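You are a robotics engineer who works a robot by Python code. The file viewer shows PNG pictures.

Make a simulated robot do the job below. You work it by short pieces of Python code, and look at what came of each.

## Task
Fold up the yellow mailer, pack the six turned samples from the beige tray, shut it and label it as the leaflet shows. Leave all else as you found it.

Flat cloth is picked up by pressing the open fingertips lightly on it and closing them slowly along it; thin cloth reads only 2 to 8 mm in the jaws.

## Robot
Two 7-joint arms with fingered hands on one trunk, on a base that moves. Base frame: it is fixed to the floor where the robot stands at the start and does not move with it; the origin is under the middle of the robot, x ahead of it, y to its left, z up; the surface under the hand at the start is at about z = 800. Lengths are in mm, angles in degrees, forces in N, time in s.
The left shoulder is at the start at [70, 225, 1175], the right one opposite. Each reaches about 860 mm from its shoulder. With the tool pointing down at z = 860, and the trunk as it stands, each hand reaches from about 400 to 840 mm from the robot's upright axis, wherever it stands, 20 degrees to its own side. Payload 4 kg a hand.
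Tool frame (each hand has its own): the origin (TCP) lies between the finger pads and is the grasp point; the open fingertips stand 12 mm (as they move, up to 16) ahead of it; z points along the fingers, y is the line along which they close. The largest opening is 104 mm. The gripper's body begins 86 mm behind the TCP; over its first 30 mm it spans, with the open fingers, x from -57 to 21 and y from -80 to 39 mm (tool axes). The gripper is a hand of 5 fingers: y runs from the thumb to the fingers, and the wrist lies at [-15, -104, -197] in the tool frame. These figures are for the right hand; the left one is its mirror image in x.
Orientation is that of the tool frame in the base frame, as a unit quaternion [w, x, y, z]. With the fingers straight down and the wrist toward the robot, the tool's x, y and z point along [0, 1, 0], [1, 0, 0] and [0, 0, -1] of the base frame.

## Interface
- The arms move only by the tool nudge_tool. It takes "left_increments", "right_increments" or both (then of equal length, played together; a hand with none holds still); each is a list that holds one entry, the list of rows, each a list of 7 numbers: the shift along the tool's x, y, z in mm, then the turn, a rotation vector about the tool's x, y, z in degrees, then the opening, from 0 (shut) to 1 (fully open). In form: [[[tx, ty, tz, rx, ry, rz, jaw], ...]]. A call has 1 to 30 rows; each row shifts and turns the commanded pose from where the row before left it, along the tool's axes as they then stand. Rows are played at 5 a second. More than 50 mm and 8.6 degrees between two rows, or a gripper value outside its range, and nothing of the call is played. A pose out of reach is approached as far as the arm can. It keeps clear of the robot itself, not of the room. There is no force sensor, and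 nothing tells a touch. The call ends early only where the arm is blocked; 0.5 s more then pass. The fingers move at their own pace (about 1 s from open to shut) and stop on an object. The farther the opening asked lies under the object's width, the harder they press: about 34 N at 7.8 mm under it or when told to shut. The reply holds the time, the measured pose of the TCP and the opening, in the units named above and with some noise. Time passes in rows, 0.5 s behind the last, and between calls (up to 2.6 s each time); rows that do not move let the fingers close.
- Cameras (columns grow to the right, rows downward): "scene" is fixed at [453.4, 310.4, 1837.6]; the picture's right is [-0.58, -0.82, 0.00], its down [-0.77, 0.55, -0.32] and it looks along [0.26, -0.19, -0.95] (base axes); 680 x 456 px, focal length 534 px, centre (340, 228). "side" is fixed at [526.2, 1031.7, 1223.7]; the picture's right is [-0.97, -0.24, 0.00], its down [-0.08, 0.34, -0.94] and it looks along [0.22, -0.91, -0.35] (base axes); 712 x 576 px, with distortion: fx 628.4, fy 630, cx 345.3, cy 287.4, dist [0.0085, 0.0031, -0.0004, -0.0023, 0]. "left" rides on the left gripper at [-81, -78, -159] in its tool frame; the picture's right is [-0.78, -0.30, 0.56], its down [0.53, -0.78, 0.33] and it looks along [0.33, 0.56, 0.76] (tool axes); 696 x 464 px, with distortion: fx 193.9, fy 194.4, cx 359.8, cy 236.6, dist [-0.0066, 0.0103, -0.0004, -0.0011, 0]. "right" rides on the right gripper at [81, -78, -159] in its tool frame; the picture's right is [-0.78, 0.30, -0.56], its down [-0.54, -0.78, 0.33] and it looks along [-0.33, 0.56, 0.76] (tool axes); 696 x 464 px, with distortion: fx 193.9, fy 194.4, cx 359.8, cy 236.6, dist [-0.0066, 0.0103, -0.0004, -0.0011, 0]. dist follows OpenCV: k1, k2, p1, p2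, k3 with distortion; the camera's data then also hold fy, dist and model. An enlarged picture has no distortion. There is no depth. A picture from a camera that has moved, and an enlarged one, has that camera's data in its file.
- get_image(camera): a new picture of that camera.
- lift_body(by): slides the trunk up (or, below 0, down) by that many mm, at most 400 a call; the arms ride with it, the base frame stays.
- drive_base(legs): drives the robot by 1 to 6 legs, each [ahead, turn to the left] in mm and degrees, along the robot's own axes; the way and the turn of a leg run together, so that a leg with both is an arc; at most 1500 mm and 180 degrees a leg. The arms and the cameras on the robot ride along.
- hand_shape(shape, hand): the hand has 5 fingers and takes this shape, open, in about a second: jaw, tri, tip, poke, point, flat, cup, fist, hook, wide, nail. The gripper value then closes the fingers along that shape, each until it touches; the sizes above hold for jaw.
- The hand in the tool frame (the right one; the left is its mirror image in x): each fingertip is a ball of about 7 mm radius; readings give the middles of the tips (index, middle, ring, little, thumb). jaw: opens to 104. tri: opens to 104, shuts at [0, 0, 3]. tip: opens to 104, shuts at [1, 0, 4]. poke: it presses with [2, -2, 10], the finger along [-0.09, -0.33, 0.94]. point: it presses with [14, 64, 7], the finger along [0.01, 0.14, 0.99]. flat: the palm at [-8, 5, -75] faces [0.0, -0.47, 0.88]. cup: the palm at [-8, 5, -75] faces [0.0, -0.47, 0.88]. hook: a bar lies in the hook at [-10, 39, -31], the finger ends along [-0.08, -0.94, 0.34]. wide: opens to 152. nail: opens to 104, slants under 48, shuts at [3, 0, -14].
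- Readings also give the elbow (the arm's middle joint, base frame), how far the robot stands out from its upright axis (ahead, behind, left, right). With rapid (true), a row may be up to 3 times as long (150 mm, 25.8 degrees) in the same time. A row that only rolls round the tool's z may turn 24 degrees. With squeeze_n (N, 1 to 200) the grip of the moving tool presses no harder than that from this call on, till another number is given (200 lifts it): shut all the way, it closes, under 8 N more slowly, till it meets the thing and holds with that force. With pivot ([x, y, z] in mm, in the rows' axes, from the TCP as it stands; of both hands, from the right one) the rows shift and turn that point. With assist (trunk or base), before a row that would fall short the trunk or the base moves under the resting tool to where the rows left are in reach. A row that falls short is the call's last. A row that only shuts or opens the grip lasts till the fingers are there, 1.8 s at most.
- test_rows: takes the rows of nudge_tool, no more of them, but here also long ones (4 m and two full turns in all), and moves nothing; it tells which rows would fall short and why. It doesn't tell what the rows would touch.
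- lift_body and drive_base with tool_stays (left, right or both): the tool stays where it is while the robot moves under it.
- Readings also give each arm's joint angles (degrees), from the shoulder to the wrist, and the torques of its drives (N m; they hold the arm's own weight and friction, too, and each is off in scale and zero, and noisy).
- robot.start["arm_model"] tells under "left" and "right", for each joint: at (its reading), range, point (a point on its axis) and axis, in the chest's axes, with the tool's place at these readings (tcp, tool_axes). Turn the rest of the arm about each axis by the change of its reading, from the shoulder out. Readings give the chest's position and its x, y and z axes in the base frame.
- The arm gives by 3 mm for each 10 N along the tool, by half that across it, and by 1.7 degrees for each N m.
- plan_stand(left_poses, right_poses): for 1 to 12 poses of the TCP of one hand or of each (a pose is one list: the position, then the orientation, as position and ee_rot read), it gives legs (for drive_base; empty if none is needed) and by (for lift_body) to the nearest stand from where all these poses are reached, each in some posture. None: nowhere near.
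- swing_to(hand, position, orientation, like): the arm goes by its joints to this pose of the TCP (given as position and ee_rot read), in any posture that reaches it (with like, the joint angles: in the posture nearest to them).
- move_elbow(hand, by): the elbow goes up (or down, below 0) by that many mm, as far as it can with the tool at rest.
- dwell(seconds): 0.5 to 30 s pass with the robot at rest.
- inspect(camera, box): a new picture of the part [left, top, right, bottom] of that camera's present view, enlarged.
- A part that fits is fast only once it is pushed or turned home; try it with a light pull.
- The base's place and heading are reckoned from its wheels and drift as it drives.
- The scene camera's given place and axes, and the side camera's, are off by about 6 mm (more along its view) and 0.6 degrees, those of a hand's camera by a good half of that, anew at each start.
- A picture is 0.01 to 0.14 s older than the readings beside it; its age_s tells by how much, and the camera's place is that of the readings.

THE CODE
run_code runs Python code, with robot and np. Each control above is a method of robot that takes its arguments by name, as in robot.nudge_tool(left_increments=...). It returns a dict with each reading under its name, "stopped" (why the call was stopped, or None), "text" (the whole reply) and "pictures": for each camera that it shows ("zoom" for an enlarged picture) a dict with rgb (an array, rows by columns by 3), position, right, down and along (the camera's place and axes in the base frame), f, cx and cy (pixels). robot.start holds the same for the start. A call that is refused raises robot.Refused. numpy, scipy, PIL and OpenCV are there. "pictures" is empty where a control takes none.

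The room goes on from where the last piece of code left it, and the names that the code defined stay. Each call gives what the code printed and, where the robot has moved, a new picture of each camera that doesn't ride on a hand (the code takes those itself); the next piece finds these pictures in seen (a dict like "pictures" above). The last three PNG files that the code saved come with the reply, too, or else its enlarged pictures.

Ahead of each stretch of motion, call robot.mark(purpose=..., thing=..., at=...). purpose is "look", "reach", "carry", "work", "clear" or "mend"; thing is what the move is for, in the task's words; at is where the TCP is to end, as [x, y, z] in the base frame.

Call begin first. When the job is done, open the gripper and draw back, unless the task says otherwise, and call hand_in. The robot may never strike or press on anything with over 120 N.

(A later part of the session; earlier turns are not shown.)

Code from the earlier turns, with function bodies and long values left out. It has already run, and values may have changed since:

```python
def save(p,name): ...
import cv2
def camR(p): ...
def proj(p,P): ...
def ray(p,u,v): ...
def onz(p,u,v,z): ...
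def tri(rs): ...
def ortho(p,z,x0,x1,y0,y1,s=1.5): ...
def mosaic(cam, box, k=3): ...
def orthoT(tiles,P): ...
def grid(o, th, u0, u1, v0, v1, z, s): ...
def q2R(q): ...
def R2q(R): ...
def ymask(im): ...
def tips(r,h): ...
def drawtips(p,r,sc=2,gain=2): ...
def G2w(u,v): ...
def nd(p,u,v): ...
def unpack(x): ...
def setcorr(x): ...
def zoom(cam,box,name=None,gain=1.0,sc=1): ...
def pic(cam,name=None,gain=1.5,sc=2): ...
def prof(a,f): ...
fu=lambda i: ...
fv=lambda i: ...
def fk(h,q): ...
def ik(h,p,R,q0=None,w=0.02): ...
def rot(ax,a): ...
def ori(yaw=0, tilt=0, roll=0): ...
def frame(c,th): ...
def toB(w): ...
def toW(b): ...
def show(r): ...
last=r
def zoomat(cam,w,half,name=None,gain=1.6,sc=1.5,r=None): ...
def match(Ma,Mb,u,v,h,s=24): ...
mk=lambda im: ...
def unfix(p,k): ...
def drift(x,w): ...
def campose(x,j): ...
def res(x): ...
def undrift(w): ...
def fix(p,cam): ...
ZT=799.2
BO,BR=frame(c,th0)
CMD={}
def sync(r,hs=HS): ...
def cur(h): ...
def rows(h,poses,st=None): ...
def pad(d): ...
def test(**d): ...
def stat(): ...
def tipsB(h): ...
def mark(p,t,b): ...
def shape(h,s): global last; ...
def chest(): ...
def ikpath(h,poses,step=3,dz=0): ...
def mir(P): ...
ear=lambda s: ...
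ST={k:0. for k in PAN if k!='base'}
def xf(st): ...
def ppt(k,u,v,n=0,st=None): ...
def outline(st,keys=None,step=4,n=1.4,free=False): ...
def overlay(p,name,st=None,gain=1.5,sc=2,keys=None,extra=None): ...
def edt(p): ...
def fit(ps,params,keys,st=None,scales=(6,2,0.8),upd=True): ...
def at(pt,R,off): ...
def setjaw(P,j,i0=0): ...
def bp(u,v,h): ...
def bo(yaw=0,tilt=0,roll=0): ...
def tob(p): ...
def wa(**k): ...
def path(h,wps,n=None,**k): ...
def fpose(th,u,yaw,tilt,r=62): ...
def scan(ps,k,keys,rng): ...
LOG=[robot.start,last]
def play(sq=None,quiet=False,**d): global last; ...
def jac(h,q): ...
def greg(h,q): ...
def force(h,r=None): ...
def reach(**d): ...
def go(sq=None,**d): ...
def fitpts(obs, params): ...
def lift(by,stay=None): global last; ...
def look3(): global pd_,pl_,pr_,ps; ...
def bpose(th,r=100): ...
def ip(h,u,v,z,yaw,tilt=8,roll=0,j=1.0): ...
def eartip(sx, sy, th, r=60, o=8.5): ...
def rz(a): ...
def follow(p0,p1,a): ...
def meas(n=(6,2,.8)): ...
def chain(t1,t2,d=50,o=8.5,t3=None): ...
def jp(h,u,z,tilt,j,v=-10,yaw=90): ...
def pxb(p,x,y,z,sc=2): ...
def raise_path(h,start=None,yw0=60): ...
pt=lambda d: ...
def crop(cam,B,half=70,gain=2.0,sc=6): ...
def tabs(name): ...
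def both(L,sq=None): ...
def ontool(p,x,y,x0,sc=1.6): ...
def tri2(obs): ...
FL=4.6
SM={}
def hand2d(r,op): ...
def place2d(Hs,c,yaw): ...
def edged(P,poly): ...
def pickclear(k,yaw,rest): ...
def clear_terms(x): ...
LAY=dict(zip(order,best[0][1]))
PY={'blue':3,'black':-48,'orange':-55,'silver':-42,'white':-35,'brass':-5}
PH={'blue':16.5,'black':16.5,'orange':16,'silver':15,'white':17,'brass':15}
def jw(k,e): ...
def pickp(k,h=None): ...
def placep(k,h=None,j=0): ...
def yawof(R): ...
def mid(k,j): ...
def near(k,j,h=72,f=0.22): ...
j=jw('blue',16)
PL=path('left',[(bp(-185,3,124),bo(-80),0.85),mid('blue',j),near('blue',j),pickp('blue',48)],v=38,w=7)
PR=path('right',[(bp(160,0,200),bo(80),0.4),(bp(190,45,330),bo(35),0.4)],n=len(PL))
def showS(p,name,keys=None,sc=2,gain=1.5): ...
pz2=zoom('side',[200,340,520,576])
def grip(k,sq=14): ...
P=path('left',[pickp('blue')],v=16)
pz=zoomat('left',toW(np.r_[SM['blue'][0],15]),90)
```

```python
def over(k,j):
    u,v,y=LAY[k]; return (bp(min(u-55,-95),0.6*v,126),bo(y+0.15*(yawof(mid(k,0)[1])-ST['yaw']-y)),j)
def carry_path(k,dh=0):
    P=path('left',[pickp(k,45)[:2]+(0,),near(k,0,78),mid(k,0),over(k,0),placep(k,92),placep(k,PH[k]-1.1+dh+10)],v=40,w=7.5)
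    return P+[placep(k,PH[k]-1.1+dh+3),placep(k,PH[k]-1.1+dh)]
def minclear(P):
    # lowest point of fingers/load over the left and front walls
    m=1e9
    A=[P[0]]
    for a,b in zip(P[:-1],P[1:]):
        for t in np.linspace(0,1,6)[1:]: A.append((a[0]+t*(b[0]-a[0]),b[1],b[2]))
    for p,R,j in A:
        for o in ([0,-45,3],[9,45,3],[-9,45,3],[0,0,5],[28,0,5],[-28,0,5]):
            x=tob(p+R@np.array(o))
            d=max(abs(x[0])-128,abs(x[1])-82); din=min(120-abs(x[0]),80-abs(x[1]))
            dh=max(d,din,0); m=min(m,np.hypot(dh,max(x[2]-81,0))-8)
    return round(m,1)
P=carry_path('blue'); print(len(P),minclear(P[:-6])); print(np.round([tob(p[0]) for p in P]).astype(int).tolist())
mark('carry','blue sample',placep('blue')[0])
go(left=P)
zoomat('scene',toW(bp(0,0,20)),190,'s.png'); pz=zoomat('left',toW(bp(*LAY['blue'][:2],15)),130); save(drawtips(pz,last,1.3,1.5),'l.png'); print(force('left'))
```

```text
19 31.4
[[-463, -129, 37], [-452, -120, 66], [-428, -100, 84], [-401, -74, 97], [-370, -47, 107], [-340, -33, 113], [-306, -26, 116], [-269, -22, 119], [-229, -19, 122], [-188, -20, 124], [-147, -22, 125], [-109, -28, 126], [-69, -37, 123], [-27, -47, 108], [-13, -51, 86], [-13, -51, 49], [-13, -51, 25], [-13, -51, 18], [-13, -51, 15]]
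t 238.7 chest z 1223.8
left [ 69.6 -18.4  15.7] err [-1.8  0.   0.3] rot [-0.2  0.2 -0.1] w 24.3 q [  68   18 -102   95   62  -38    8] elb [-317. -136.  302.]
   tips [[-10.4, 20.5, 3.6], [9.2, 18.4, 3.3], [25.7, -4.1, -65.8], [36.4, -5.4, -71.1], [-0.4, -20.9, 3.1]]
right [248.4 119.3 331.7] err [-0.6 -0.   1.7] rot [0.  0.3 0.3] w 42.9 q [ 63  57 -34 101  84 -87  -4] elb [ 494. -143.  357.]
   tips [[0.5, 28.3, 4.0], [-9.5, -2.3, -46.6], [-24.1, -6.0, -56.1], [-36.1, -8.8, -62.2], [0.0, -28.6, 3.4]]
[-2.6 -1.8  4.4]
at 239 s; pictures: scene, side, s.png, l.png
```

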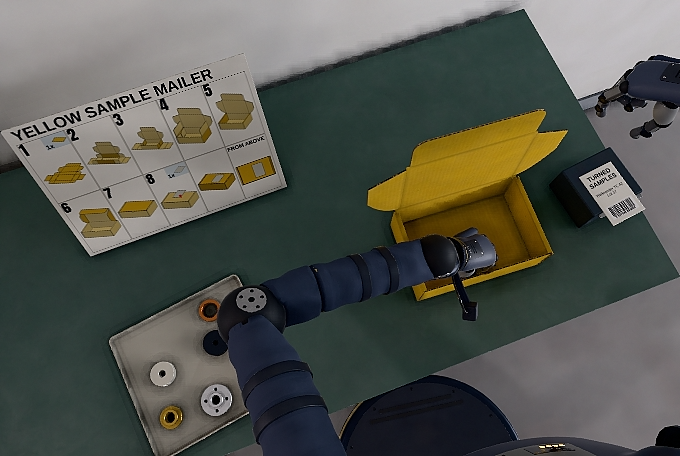

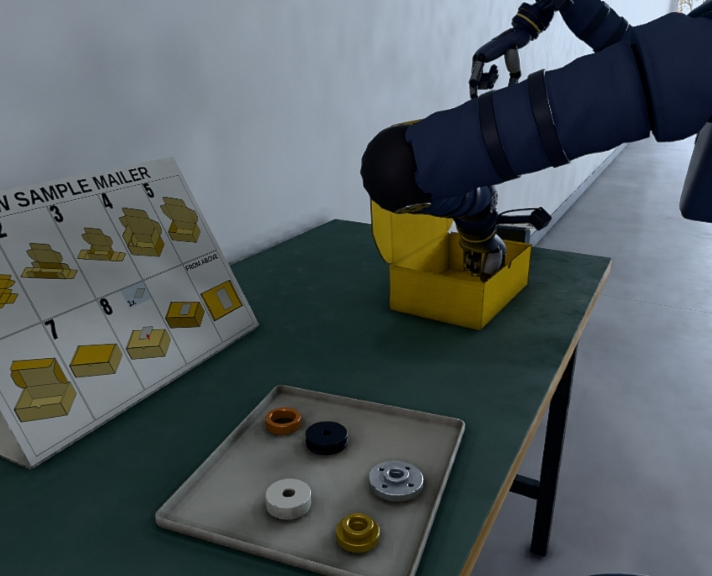

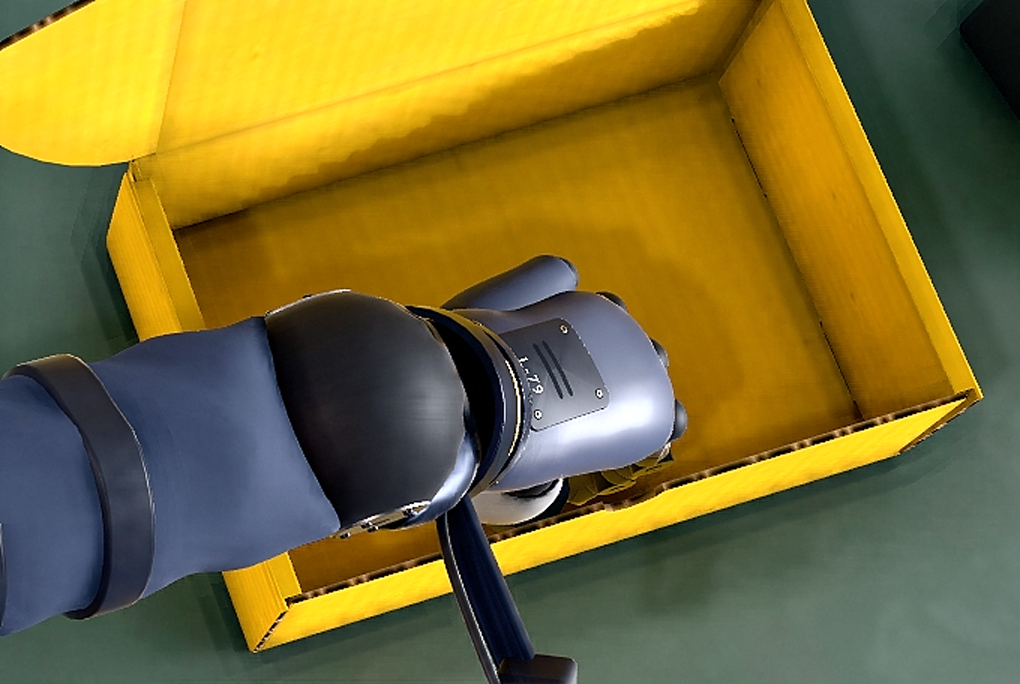

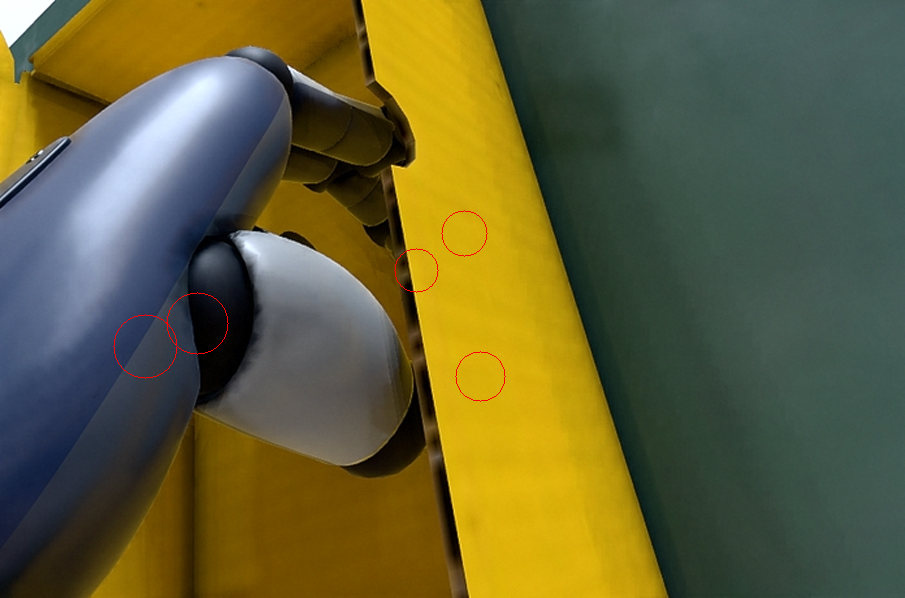

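```python
def release(k,e=6):
    c=cur('left'); play(left=[(c[0],c[1],jw(k,e))],quiet=True)
def next_path(k0,k,hover=False):
    j0=jw(k0,6); j=jw(k,16)
    P=path('left',[placep(k0,88,j0),over(k0,j0),mid(k,j),near(k,j,76),pickp(k,44),pickp(k,PH[k]+10)],v=40,w=7.5)
    return P+[pickp(k,PH[k]+3),pickp(k)]
mark('clear','blue sample',placep('blue',110)[0]); release('blue')
P=next_path('blue','black'); P=[(p,R,jw('blue',6) if i<5 else jw('black',16)) for i,(p,R,_) in enumerate(P)]
print(len(P),minclear(P[3:]))
mark('reach','black sample',pickp('black')[0]); go(left=P)
pz=zoomat('left',toW(np.r_[SM['black'][0],15]),100); showS(pz,'l.png',['black','orange'],sc=1.3)
zoomat('scene',toW(bp(0,0,20)),190,'s.png')
```

```text
19 30.3
t 244.4 chest z 1224.2
left [-430.6 -127.2   17. ] err [-2.9 -0.7  0.5] rot [-0.1  0.1 -0.2] w 62.7 q [  63   87 -101   98  130  -33  -78] elb [-523. -432.  404.]
   tips [[-9.1, 37.9, 4.1], [8.7, 37.9, 4.4], [24.9, -6.7, -54.7], [35.8, -8.2, -61.8], [-0.5, -39.3, 3.3]]
right [248.  119.4 331.7] err [-0.9  0.1  1.7] rot [0.  0.3 0.3] w 42.9 q [ 63  57 -34 101  84 -87  -5] elb [ 495. -142.  354.]
   tips [[0.5, 28.3, 4.0], [-9.5, -2.3, -46.6], [-24.1, -6.0, -56.1], [-36.1, -8.8, -62.2], [0.0, -28.6, 3.4]]
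at 244 s; pictures: scene, side, l.png, s.png
```

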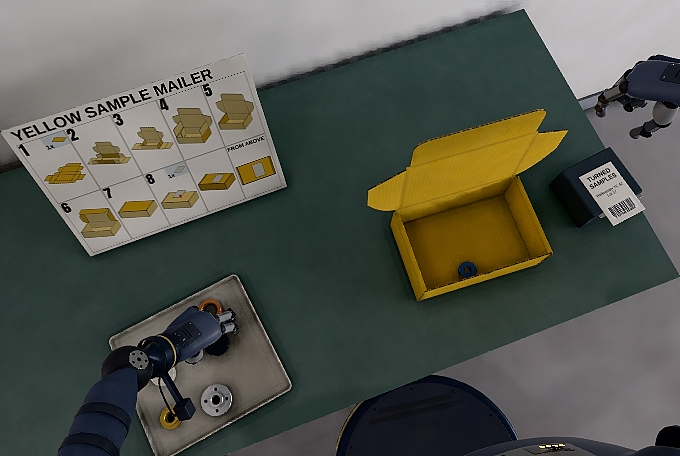

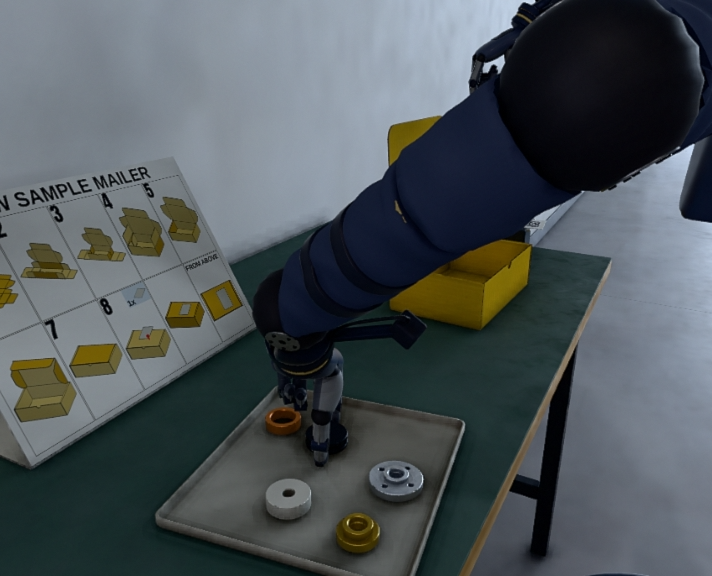

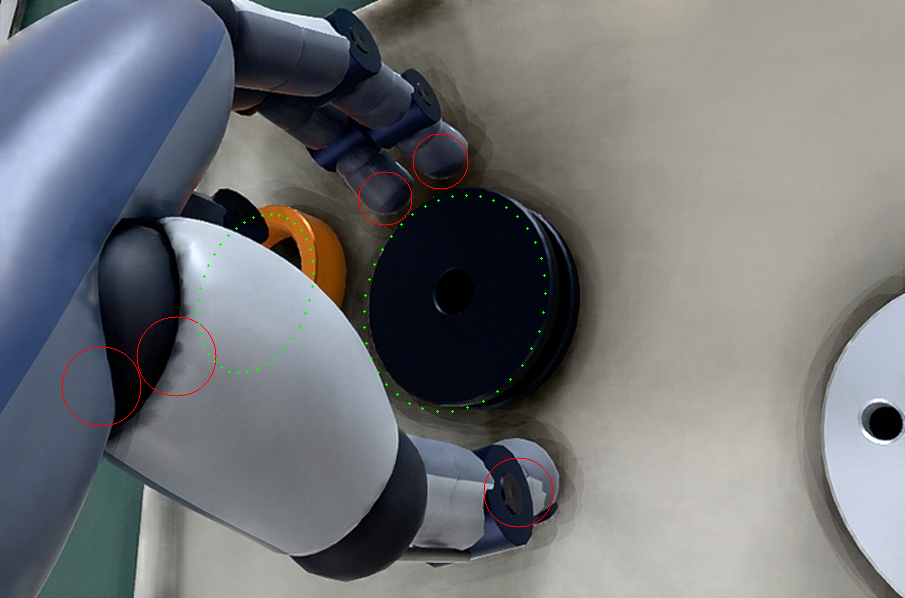

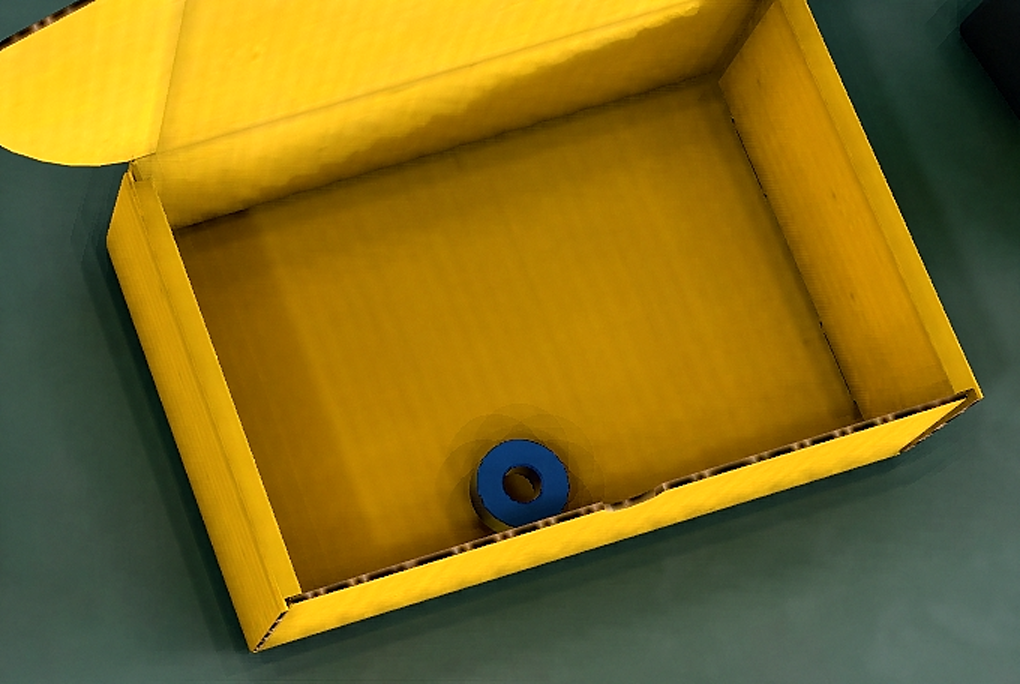

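```python
def st1():
    p=np.array(last['left_position']); print('t',last['clock'],'L',np.round(toB(p),1),'box',np.round(tob(toB(p)),1),'err',np.round((p-CMD['left'][0])@BR,1),'w',last['left_gripper_width'],'tips',[last['left_fingertips'][i] for i in (0,1,4)])
def grip(k,sq=14):
    c=cur('left'); play(left=[(c[0],c[1],0.0)],sq=sq,quiet=True); st1()
    return 2*SM[k][1]-13<last['left_gripper_width']<2*SM[k][1]+2
def carry(k):
    P=carry_path(k); assert minclear(P[:-6])>15
    mark('carry',k+' sample',placep(k)[0]); assert reach(left=P); play(left=P,quiet=True); st1()
if grip('black'): carry('black')
zoomat('scene',toW(bp(0,0,20)),190,'s.png'); pz=zoomat('left',toW(bp(*LAY['black'][:2],15)),130); save(drawtips(pz,last,1.3,1.5),'l.png')
```

```text
t 246.1 L [-430.4 -127.    16.9] box [-526.5  -48.1   16.9] err [-2.7 -0.4  0.4] w 38.5 tips [[-9.3, 26.0, 3.9], [8.4, 26.1, 2.7], [0.6, -26.9, 2.8]]
t 250.5 L [72.6 51.5 14.9] box [ 3.2 17.1 14.9] err [-1.9 -0.6 -0.5] w 37.5 tips [[-8.5, 26.2, 4.1], [9.4, 24.4, 3.0], [0.6, -26.9, 2.8]]
at 250 s; pictures: scene, side, s.png, l.png
```

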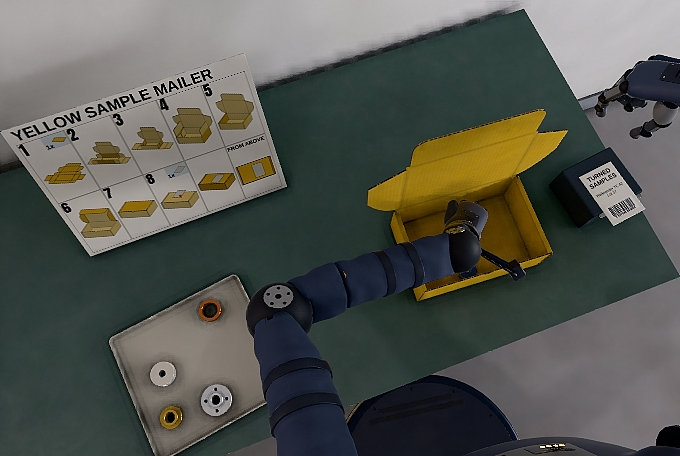

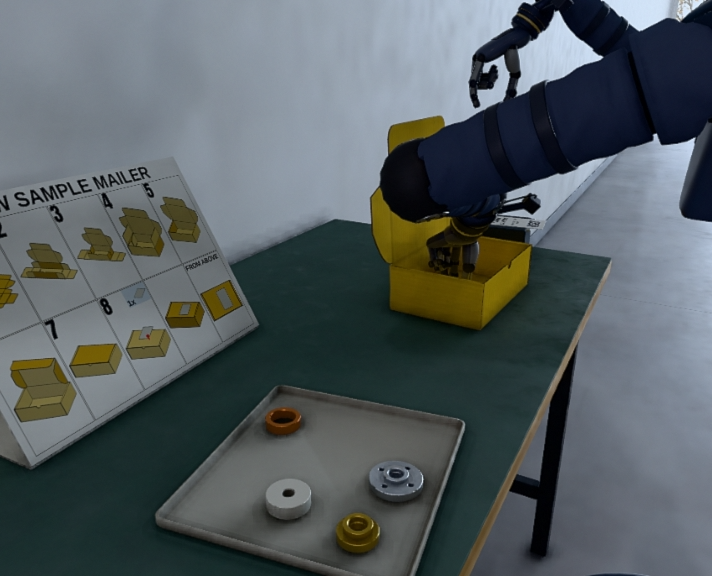

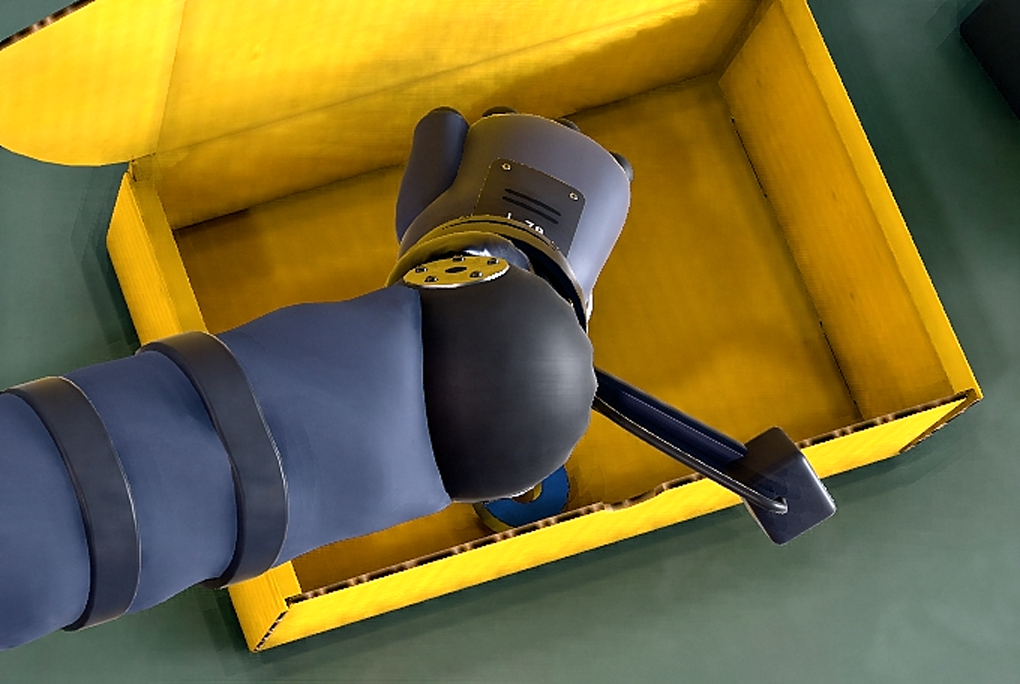

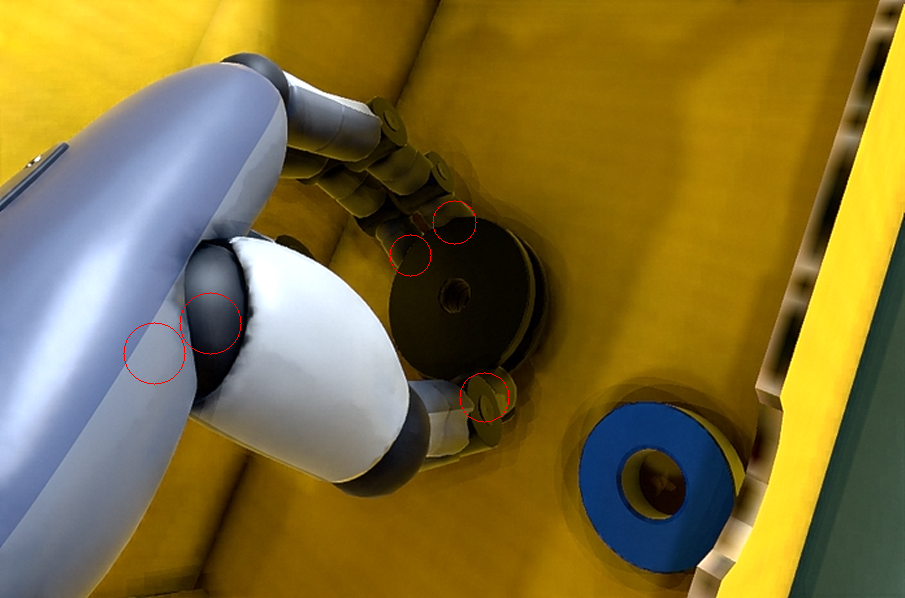

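```python
CMD['left'][0]=CMD['left'][0]+BR@np.array([-2.0,-0.5,0])
def fetch(k0,k):
    mark('clear',k0+' sample',placep(k0,110)[0]); release(k0)
    P=next_path(k0,k); P=[(p,R,jw(k0,6) if i<5 else jw(k,16)) for i,(p,R,_) in enumerate(P)]
    assert minclear(P[3:])>12,minclear(P[3:])
    mark('reach',k+' sample',pickp(k)[0]); assert reach(left=P); play(left=P,quiet=True); st1()
fetch('black','orange')
pz=zoomat('left',toW(np.r_[SM['orange'][0],15]),100); showS(pz,'l0.png',['orange'],sc=1.0)
if grip('orange'): carry('orange')
zoomat('scene',toW(bp(0,0,20)),190,'s.png',sc=1); pz=zoomat('left',toW(bp(*LAY['orange'][:2],15)),130); save(drawtips(pz,last,1.3,1.5),'l.png')
```

```text
t 256.3 L [-442.   -64.8   17.4] box [-524.4   15.2   17.4] err [-1.7 -0.5  1.4] w 57.2 tips [[-9.0, 36.2, 4.1], [9.2, 35.8, 4.1], [0.1, -37.1, 3.1]]
t 257.2 L [-442.2  -64.5   16. ] box [-524.5   15.4   16. ] err [-1.9 -0.2  0. ] w 39.4 tips [[-8.9, 26.3, 3.5], [8.7, 26.3, 4.2], [0.3, -28.6, 3.0]]
t 261.2 L [24.  -9.3 15.2] box [-57.5 -31.8  15.2] err [ 1.6 -0.   0.3] w 0.1 tips [[-8.3, 2.2, 3.4], [9.1, 1.8, 3.5], [-0.5, -2.7, 1.9]]
at 261 s; pictures: scene, side, l0.png, s.png, l.png
```

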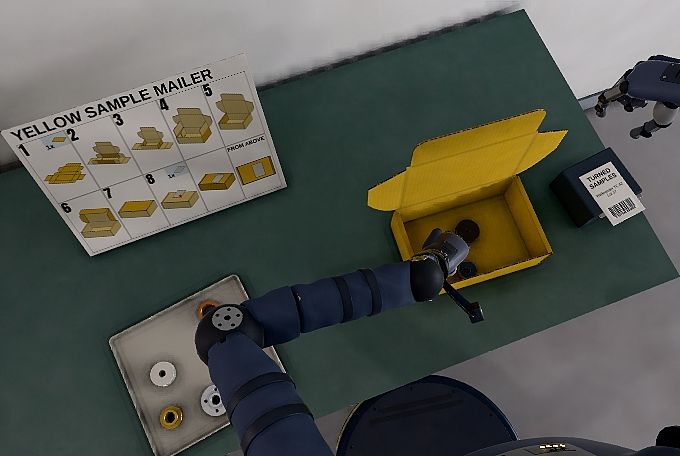

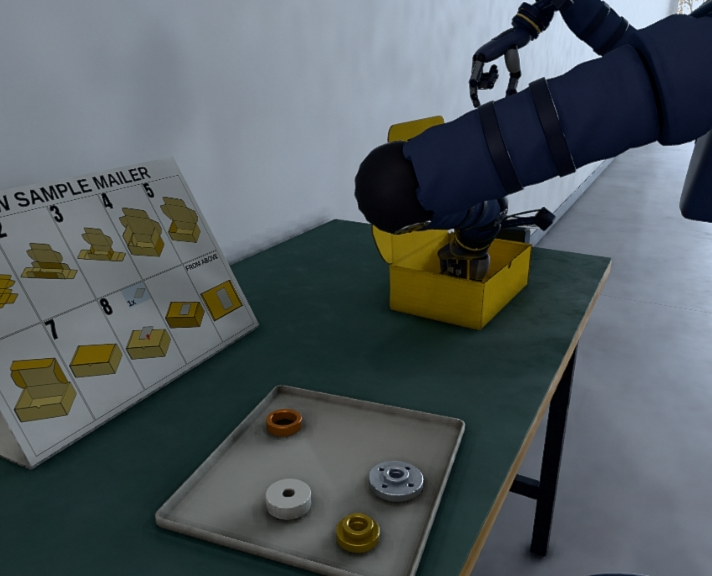

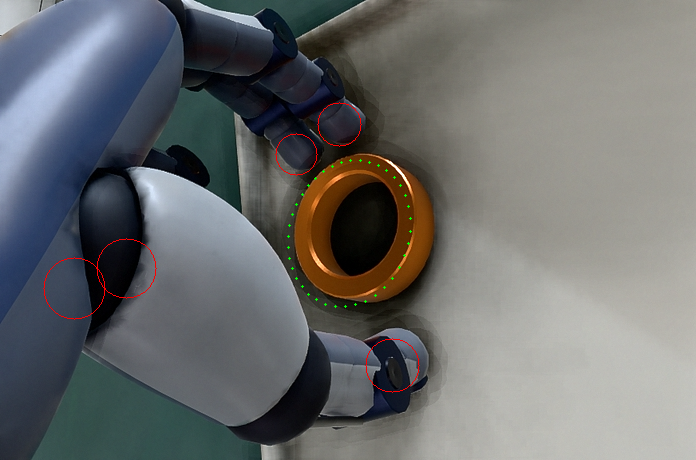

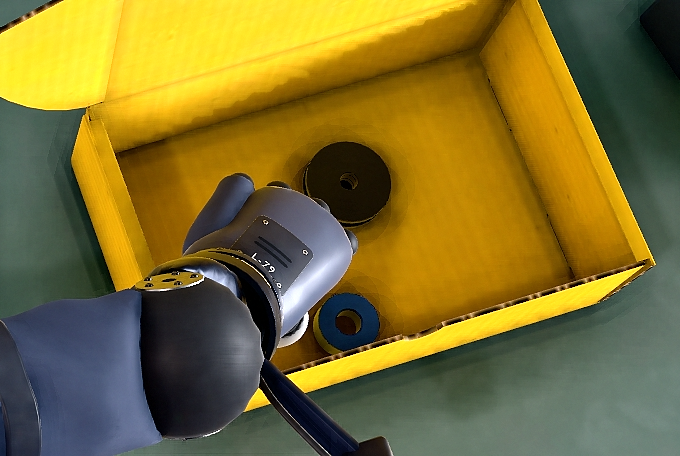

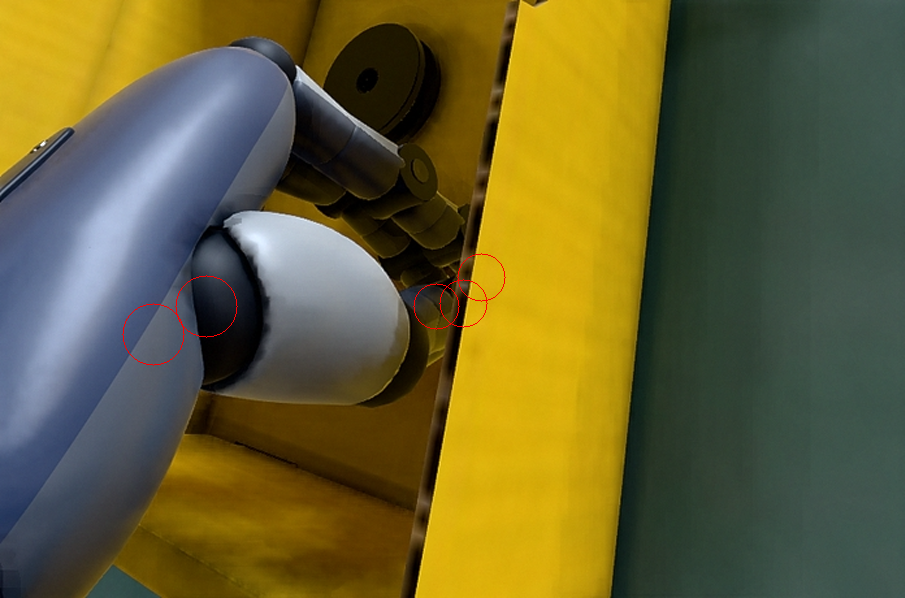

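```python
pz2=zoom('side',[220,380,380,490]); showS(pz2,'d.png',['orange'],sc=1.5)
pz=zoomat('scene',toW(np.r_[SM['orange'][0],15]),100); showS(pz,'s.png',['orange'],sc=1.3)
for r in LOG[-14:]: print(r['clock'],r['left_gripper_width'],np.round(toB(r['left_position']),1))
```

```text
225.0 42.1 [-46.8  -0.4  50.4]
227.1 41.4 [-51.6  -1.9 113.5]
231.7 50.5 [-346.3 -195.7   49.8]
232.9 50.5 [-352.1 -193.4   17.3]
234.4 25.3 [-352.2 -193.6   17.5]
238.7 24.3 [ 69.6 -18.4  15.7]
240.2 40.1 [ 69.7 -18.2  15.5]
244.4 62.7 [-430.6 -127.2   17. ]
246.1 38.5 [-430.4 -127.    16.9]
250.5 37.5 [72.6 51.5 14.9]
252.0 56.7 [72.8 49.8 15.2]
256.3 57.2 [-442.   -64.8   17.4]
257.2 39.4 [-442.2  -64.5   16. ]
261.2 0.1 [24.  -9.3 15.2]
at 261 s; pictures: d.png, s.png
```

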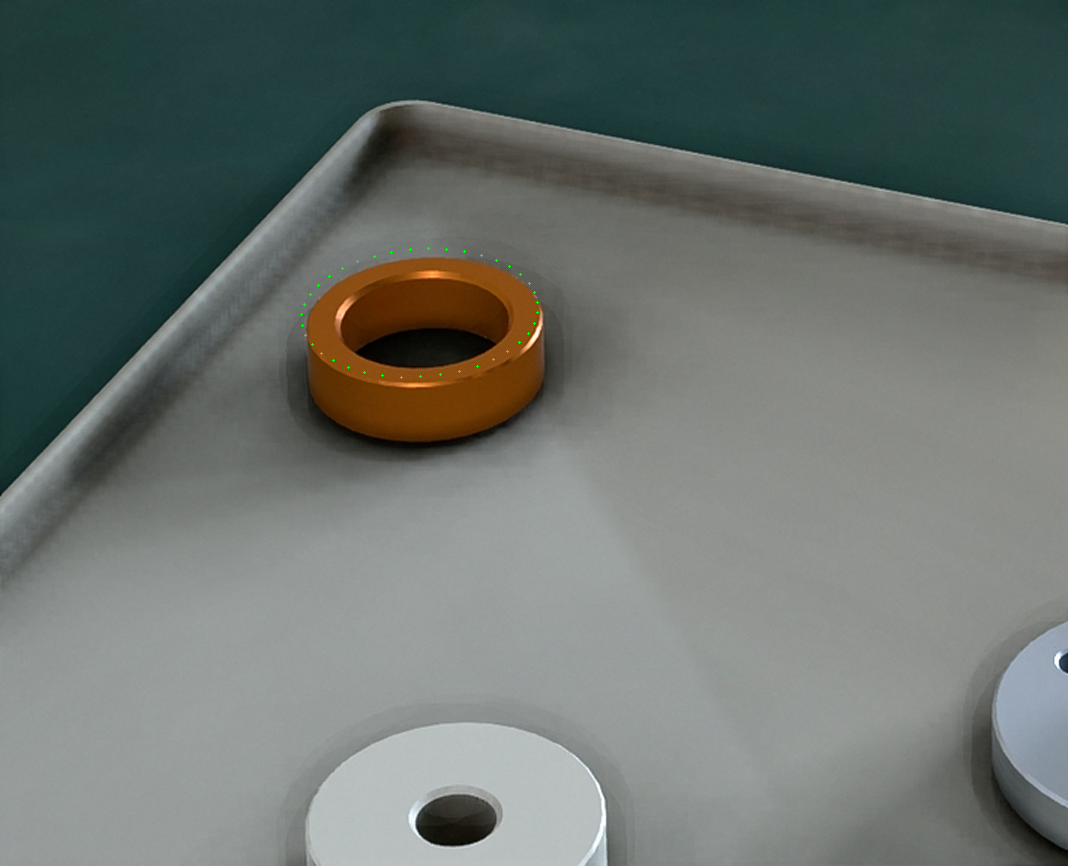

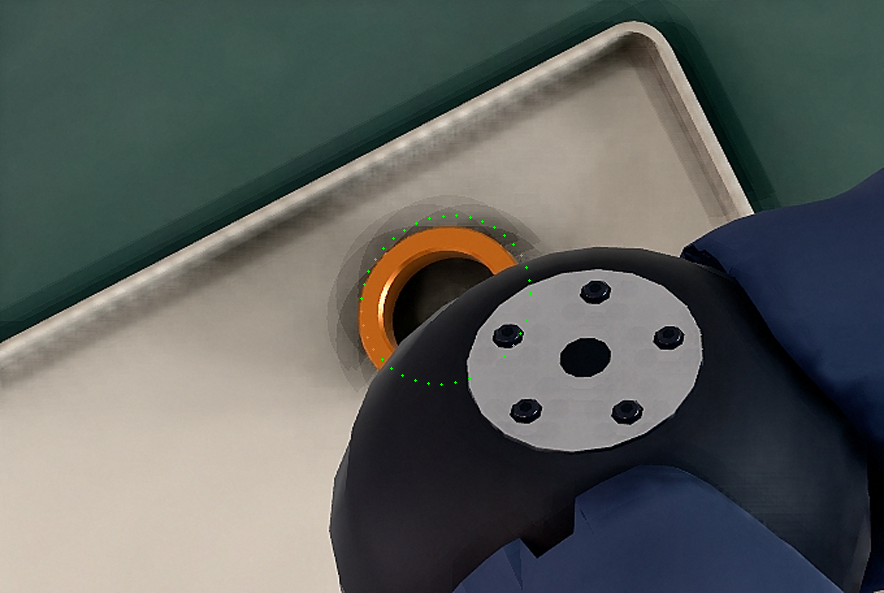

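```python
c=toB(onz(pz2,425/1.5,320.5/1.5,ZT+FL+11.6)); print(c); SM['orange']=(c[:2],21.05,11.6); PH['orange']=15.5
def grip(k,sq=14):
    c=cur('left'); play(left=[(c[0],c[1],0.0)]*3,sq=sq,quiet=True); st1()
    if last['left_gripper_width']>2*SM[k][1]-6: play(left=[(c[0],c[1],0.0)]*2,quiet=True); st1()
    return 2*SM[k][1]-13<last['left_gripper_width']<2*SM[k][1]-5
k='orange'; P=next_path(k,k); P=[(p,R,0 if i<3 else jw(k,16)) for i,(p,R,_) in enumerate(P)]
mark('mend','orange sample',pickp(k)[0]); assert reach(left=P); play(left=P,quiet=True); st1()
print(grip(k))
pz=zoomat('left',toW(np.r_[SM['orange'][0],15]),100); showS(pz,'l0.png',['orange'],sc=1.3)
```

```text
[-441.60636748  -67.25309221   16.2       ]
t 265.1 L [-442.7  -67.3   16.2] box [-525.6   12.8   16.2] err [-1.1 -0.1  0.7] w 58.9 tips [[-9.5, 35.8, 4.0], [8.1, 35.7, 3.6], [1.7, -37.5, 3.0]]
t 266.2 L [-443.8  -67.1   17.1] box [-526.7   13.3   17.1] err [-2.2  0.2  1.6] w 35.9 tips [[-9.1, 23.8, 4.4], [8.7, 21.8, 4.1], [0.8, -29.6, 2.3]]
True
at 266 s; pictures: scene, side, l0.png
```

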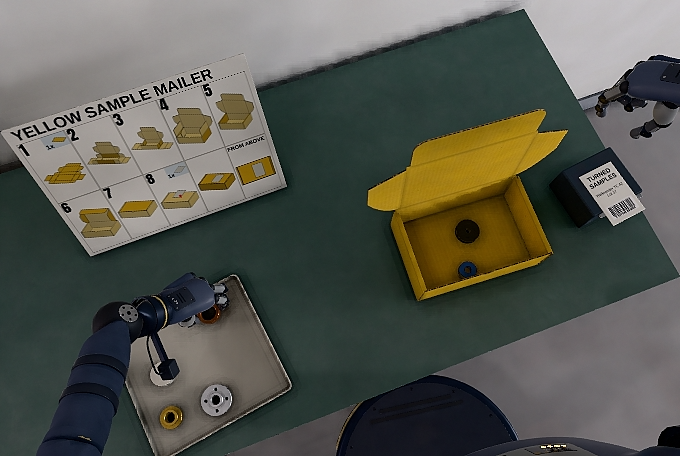

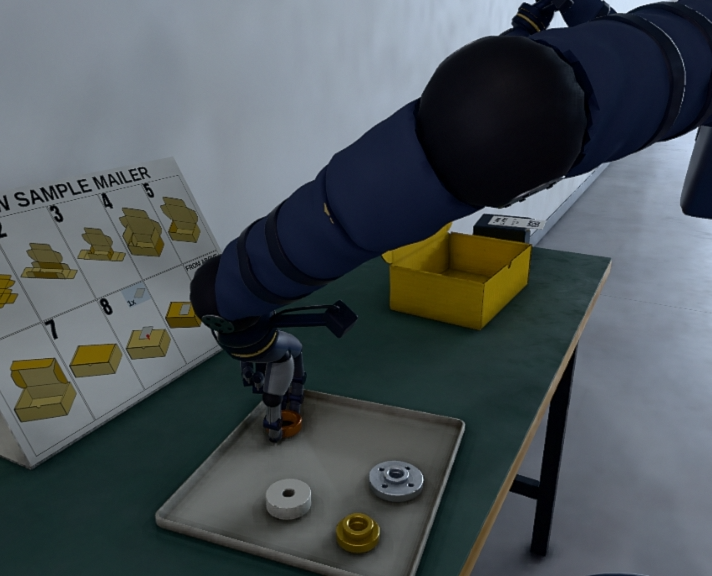

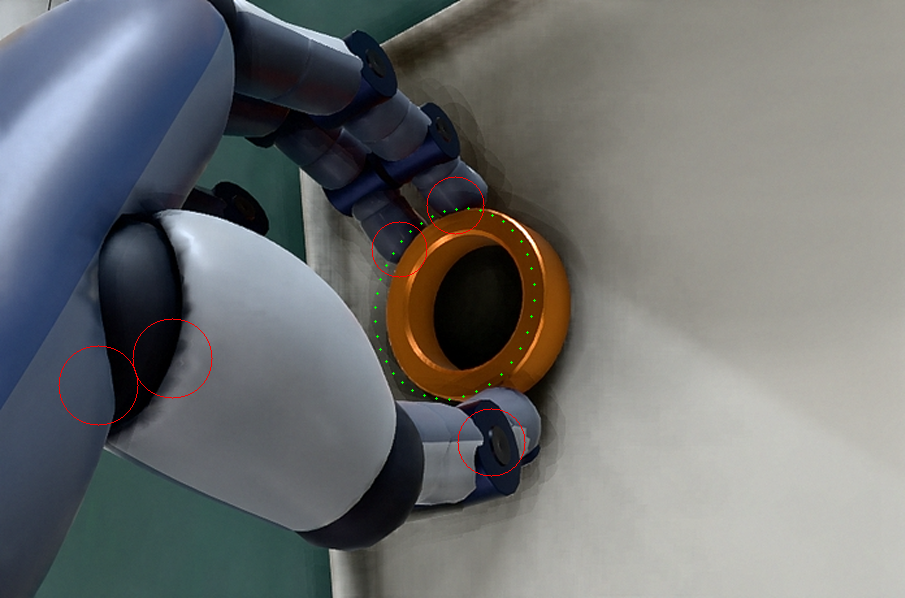

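```python
mark('carry','orange sample',placep('orange')[0])
c=cur('left'); play(left=[(c[0]+[0,0,1.5],c[1],0.0),(c[0]+[0,0,3],c[1],0.0),(c[0]+[0,0,5],c[1],0.0)],quiet=True); st1()
pz=zoomat('left',toW(np.r_[SM['orange'][0],15]),100); showS(pz,'l0.png',['orange'],sc=1.3)
pz2=zoom('side',[220,380,380,490]); showS(pz2,'d.png',['orange'],sc=1.5,gain=2.5)
```

```text
t 267.3 L [-443.   -67.3   20.6] box [-525.9   12.9   20.6] err [-1.4 -0.   0.1] w 32.5 tips [[-8.9, 21.9, 4.3], [9.6, 21.5, 4.2], [0.4, -27.5, 3.1]]
at 267 s; pictures: scene, side, l0.png, d.png
```

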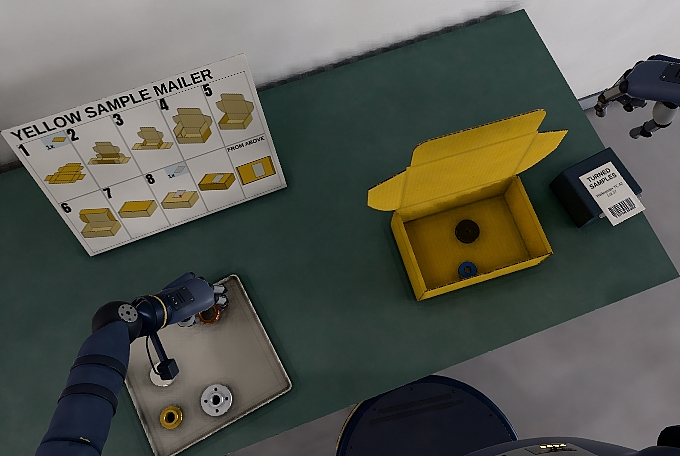

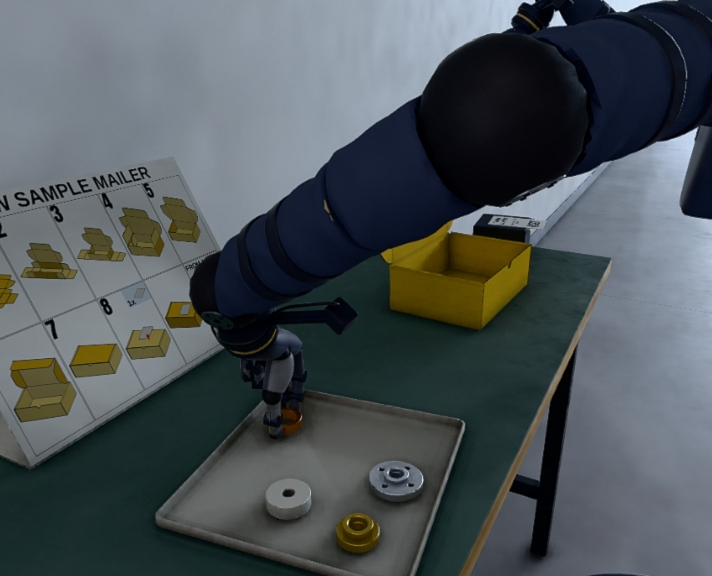

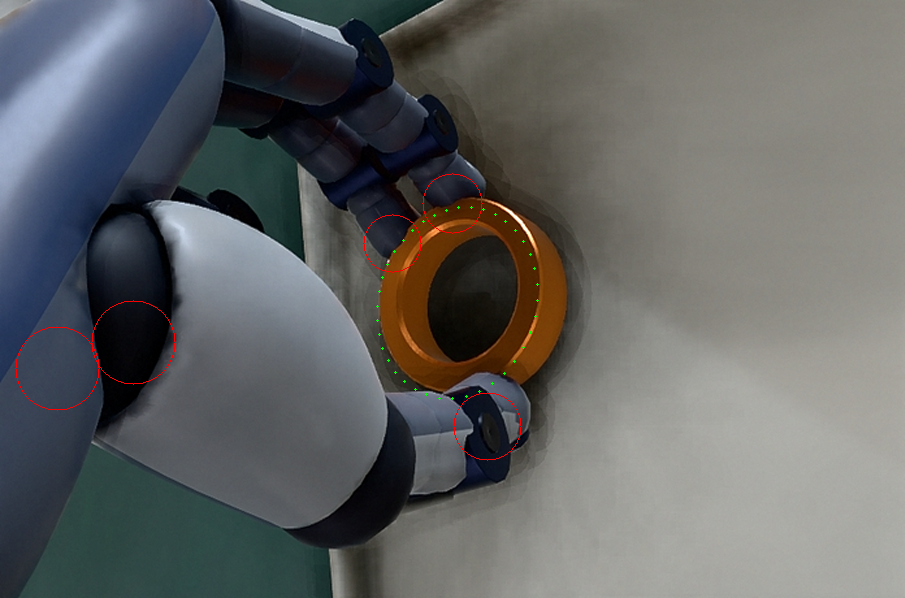

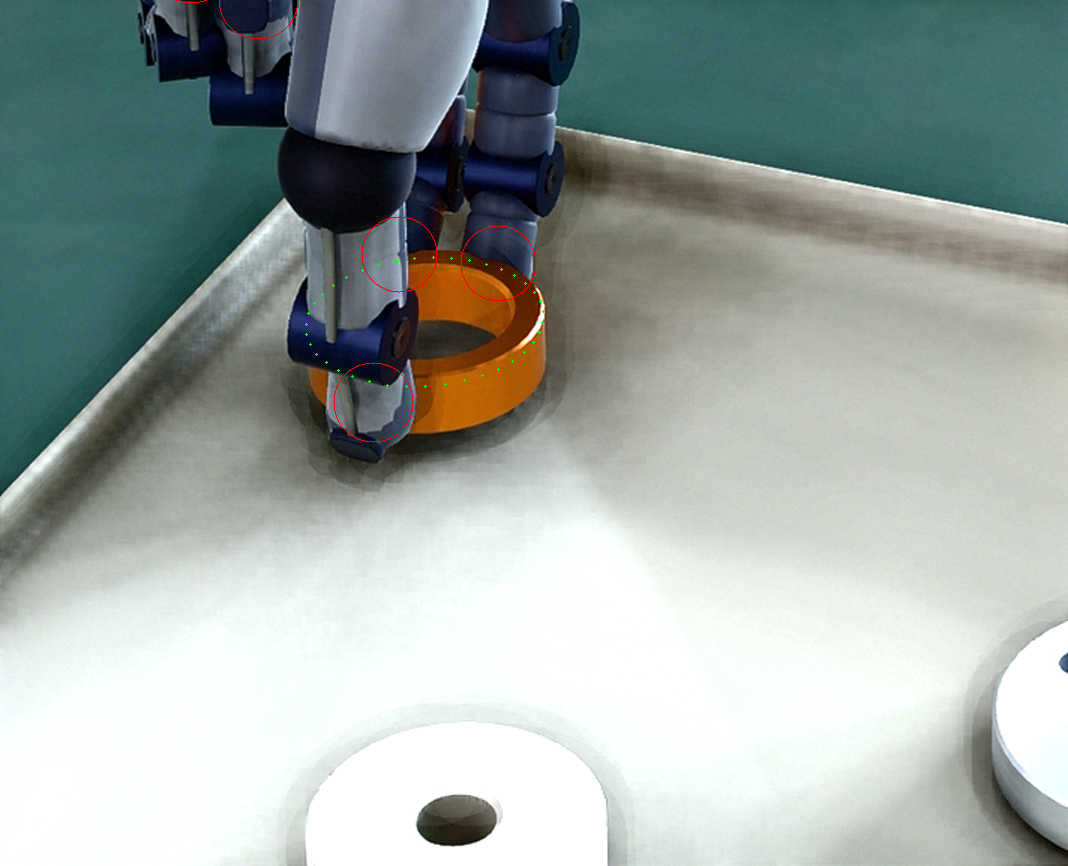

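```python
def carry(k,dh=0):
    P=carry_path(k,dh); assert minclear(P[:-6])>15
    mark('carry',k+' sample',placep(k)[0]); assert reach(left=P); play(left=P,quiet=True); st1()
carry('orange',1.6)
pz=zoomat('left',toW(bp(*LAY['orange'][:2],15)),130); save(drawtips(pz,last,1.3,1.5),'l.png')
pz2=zoom('side',[340,450,460,545]); showS(pz2,'d.png',['silver'],sc=1.3,gain=1.5)
pz3=zoom('side',[297,490,417,575]); showS(pz3,'d2.png',['brass'],sc=1.3,gain=1.5)
```

```text
t 271.3 L [22.8 -6.9 13.9] box [-58.2 -29.2  13.9] err [ 0.3  2.4 -2.1] w 32.6 tips [[-8.9, 21.9, 4.3], [8.8, 19.8, 3.8], [0.4, -27.5, 3.1]]
at 271 s; pictures: scene, side, l.png, d.png, d2.png
```

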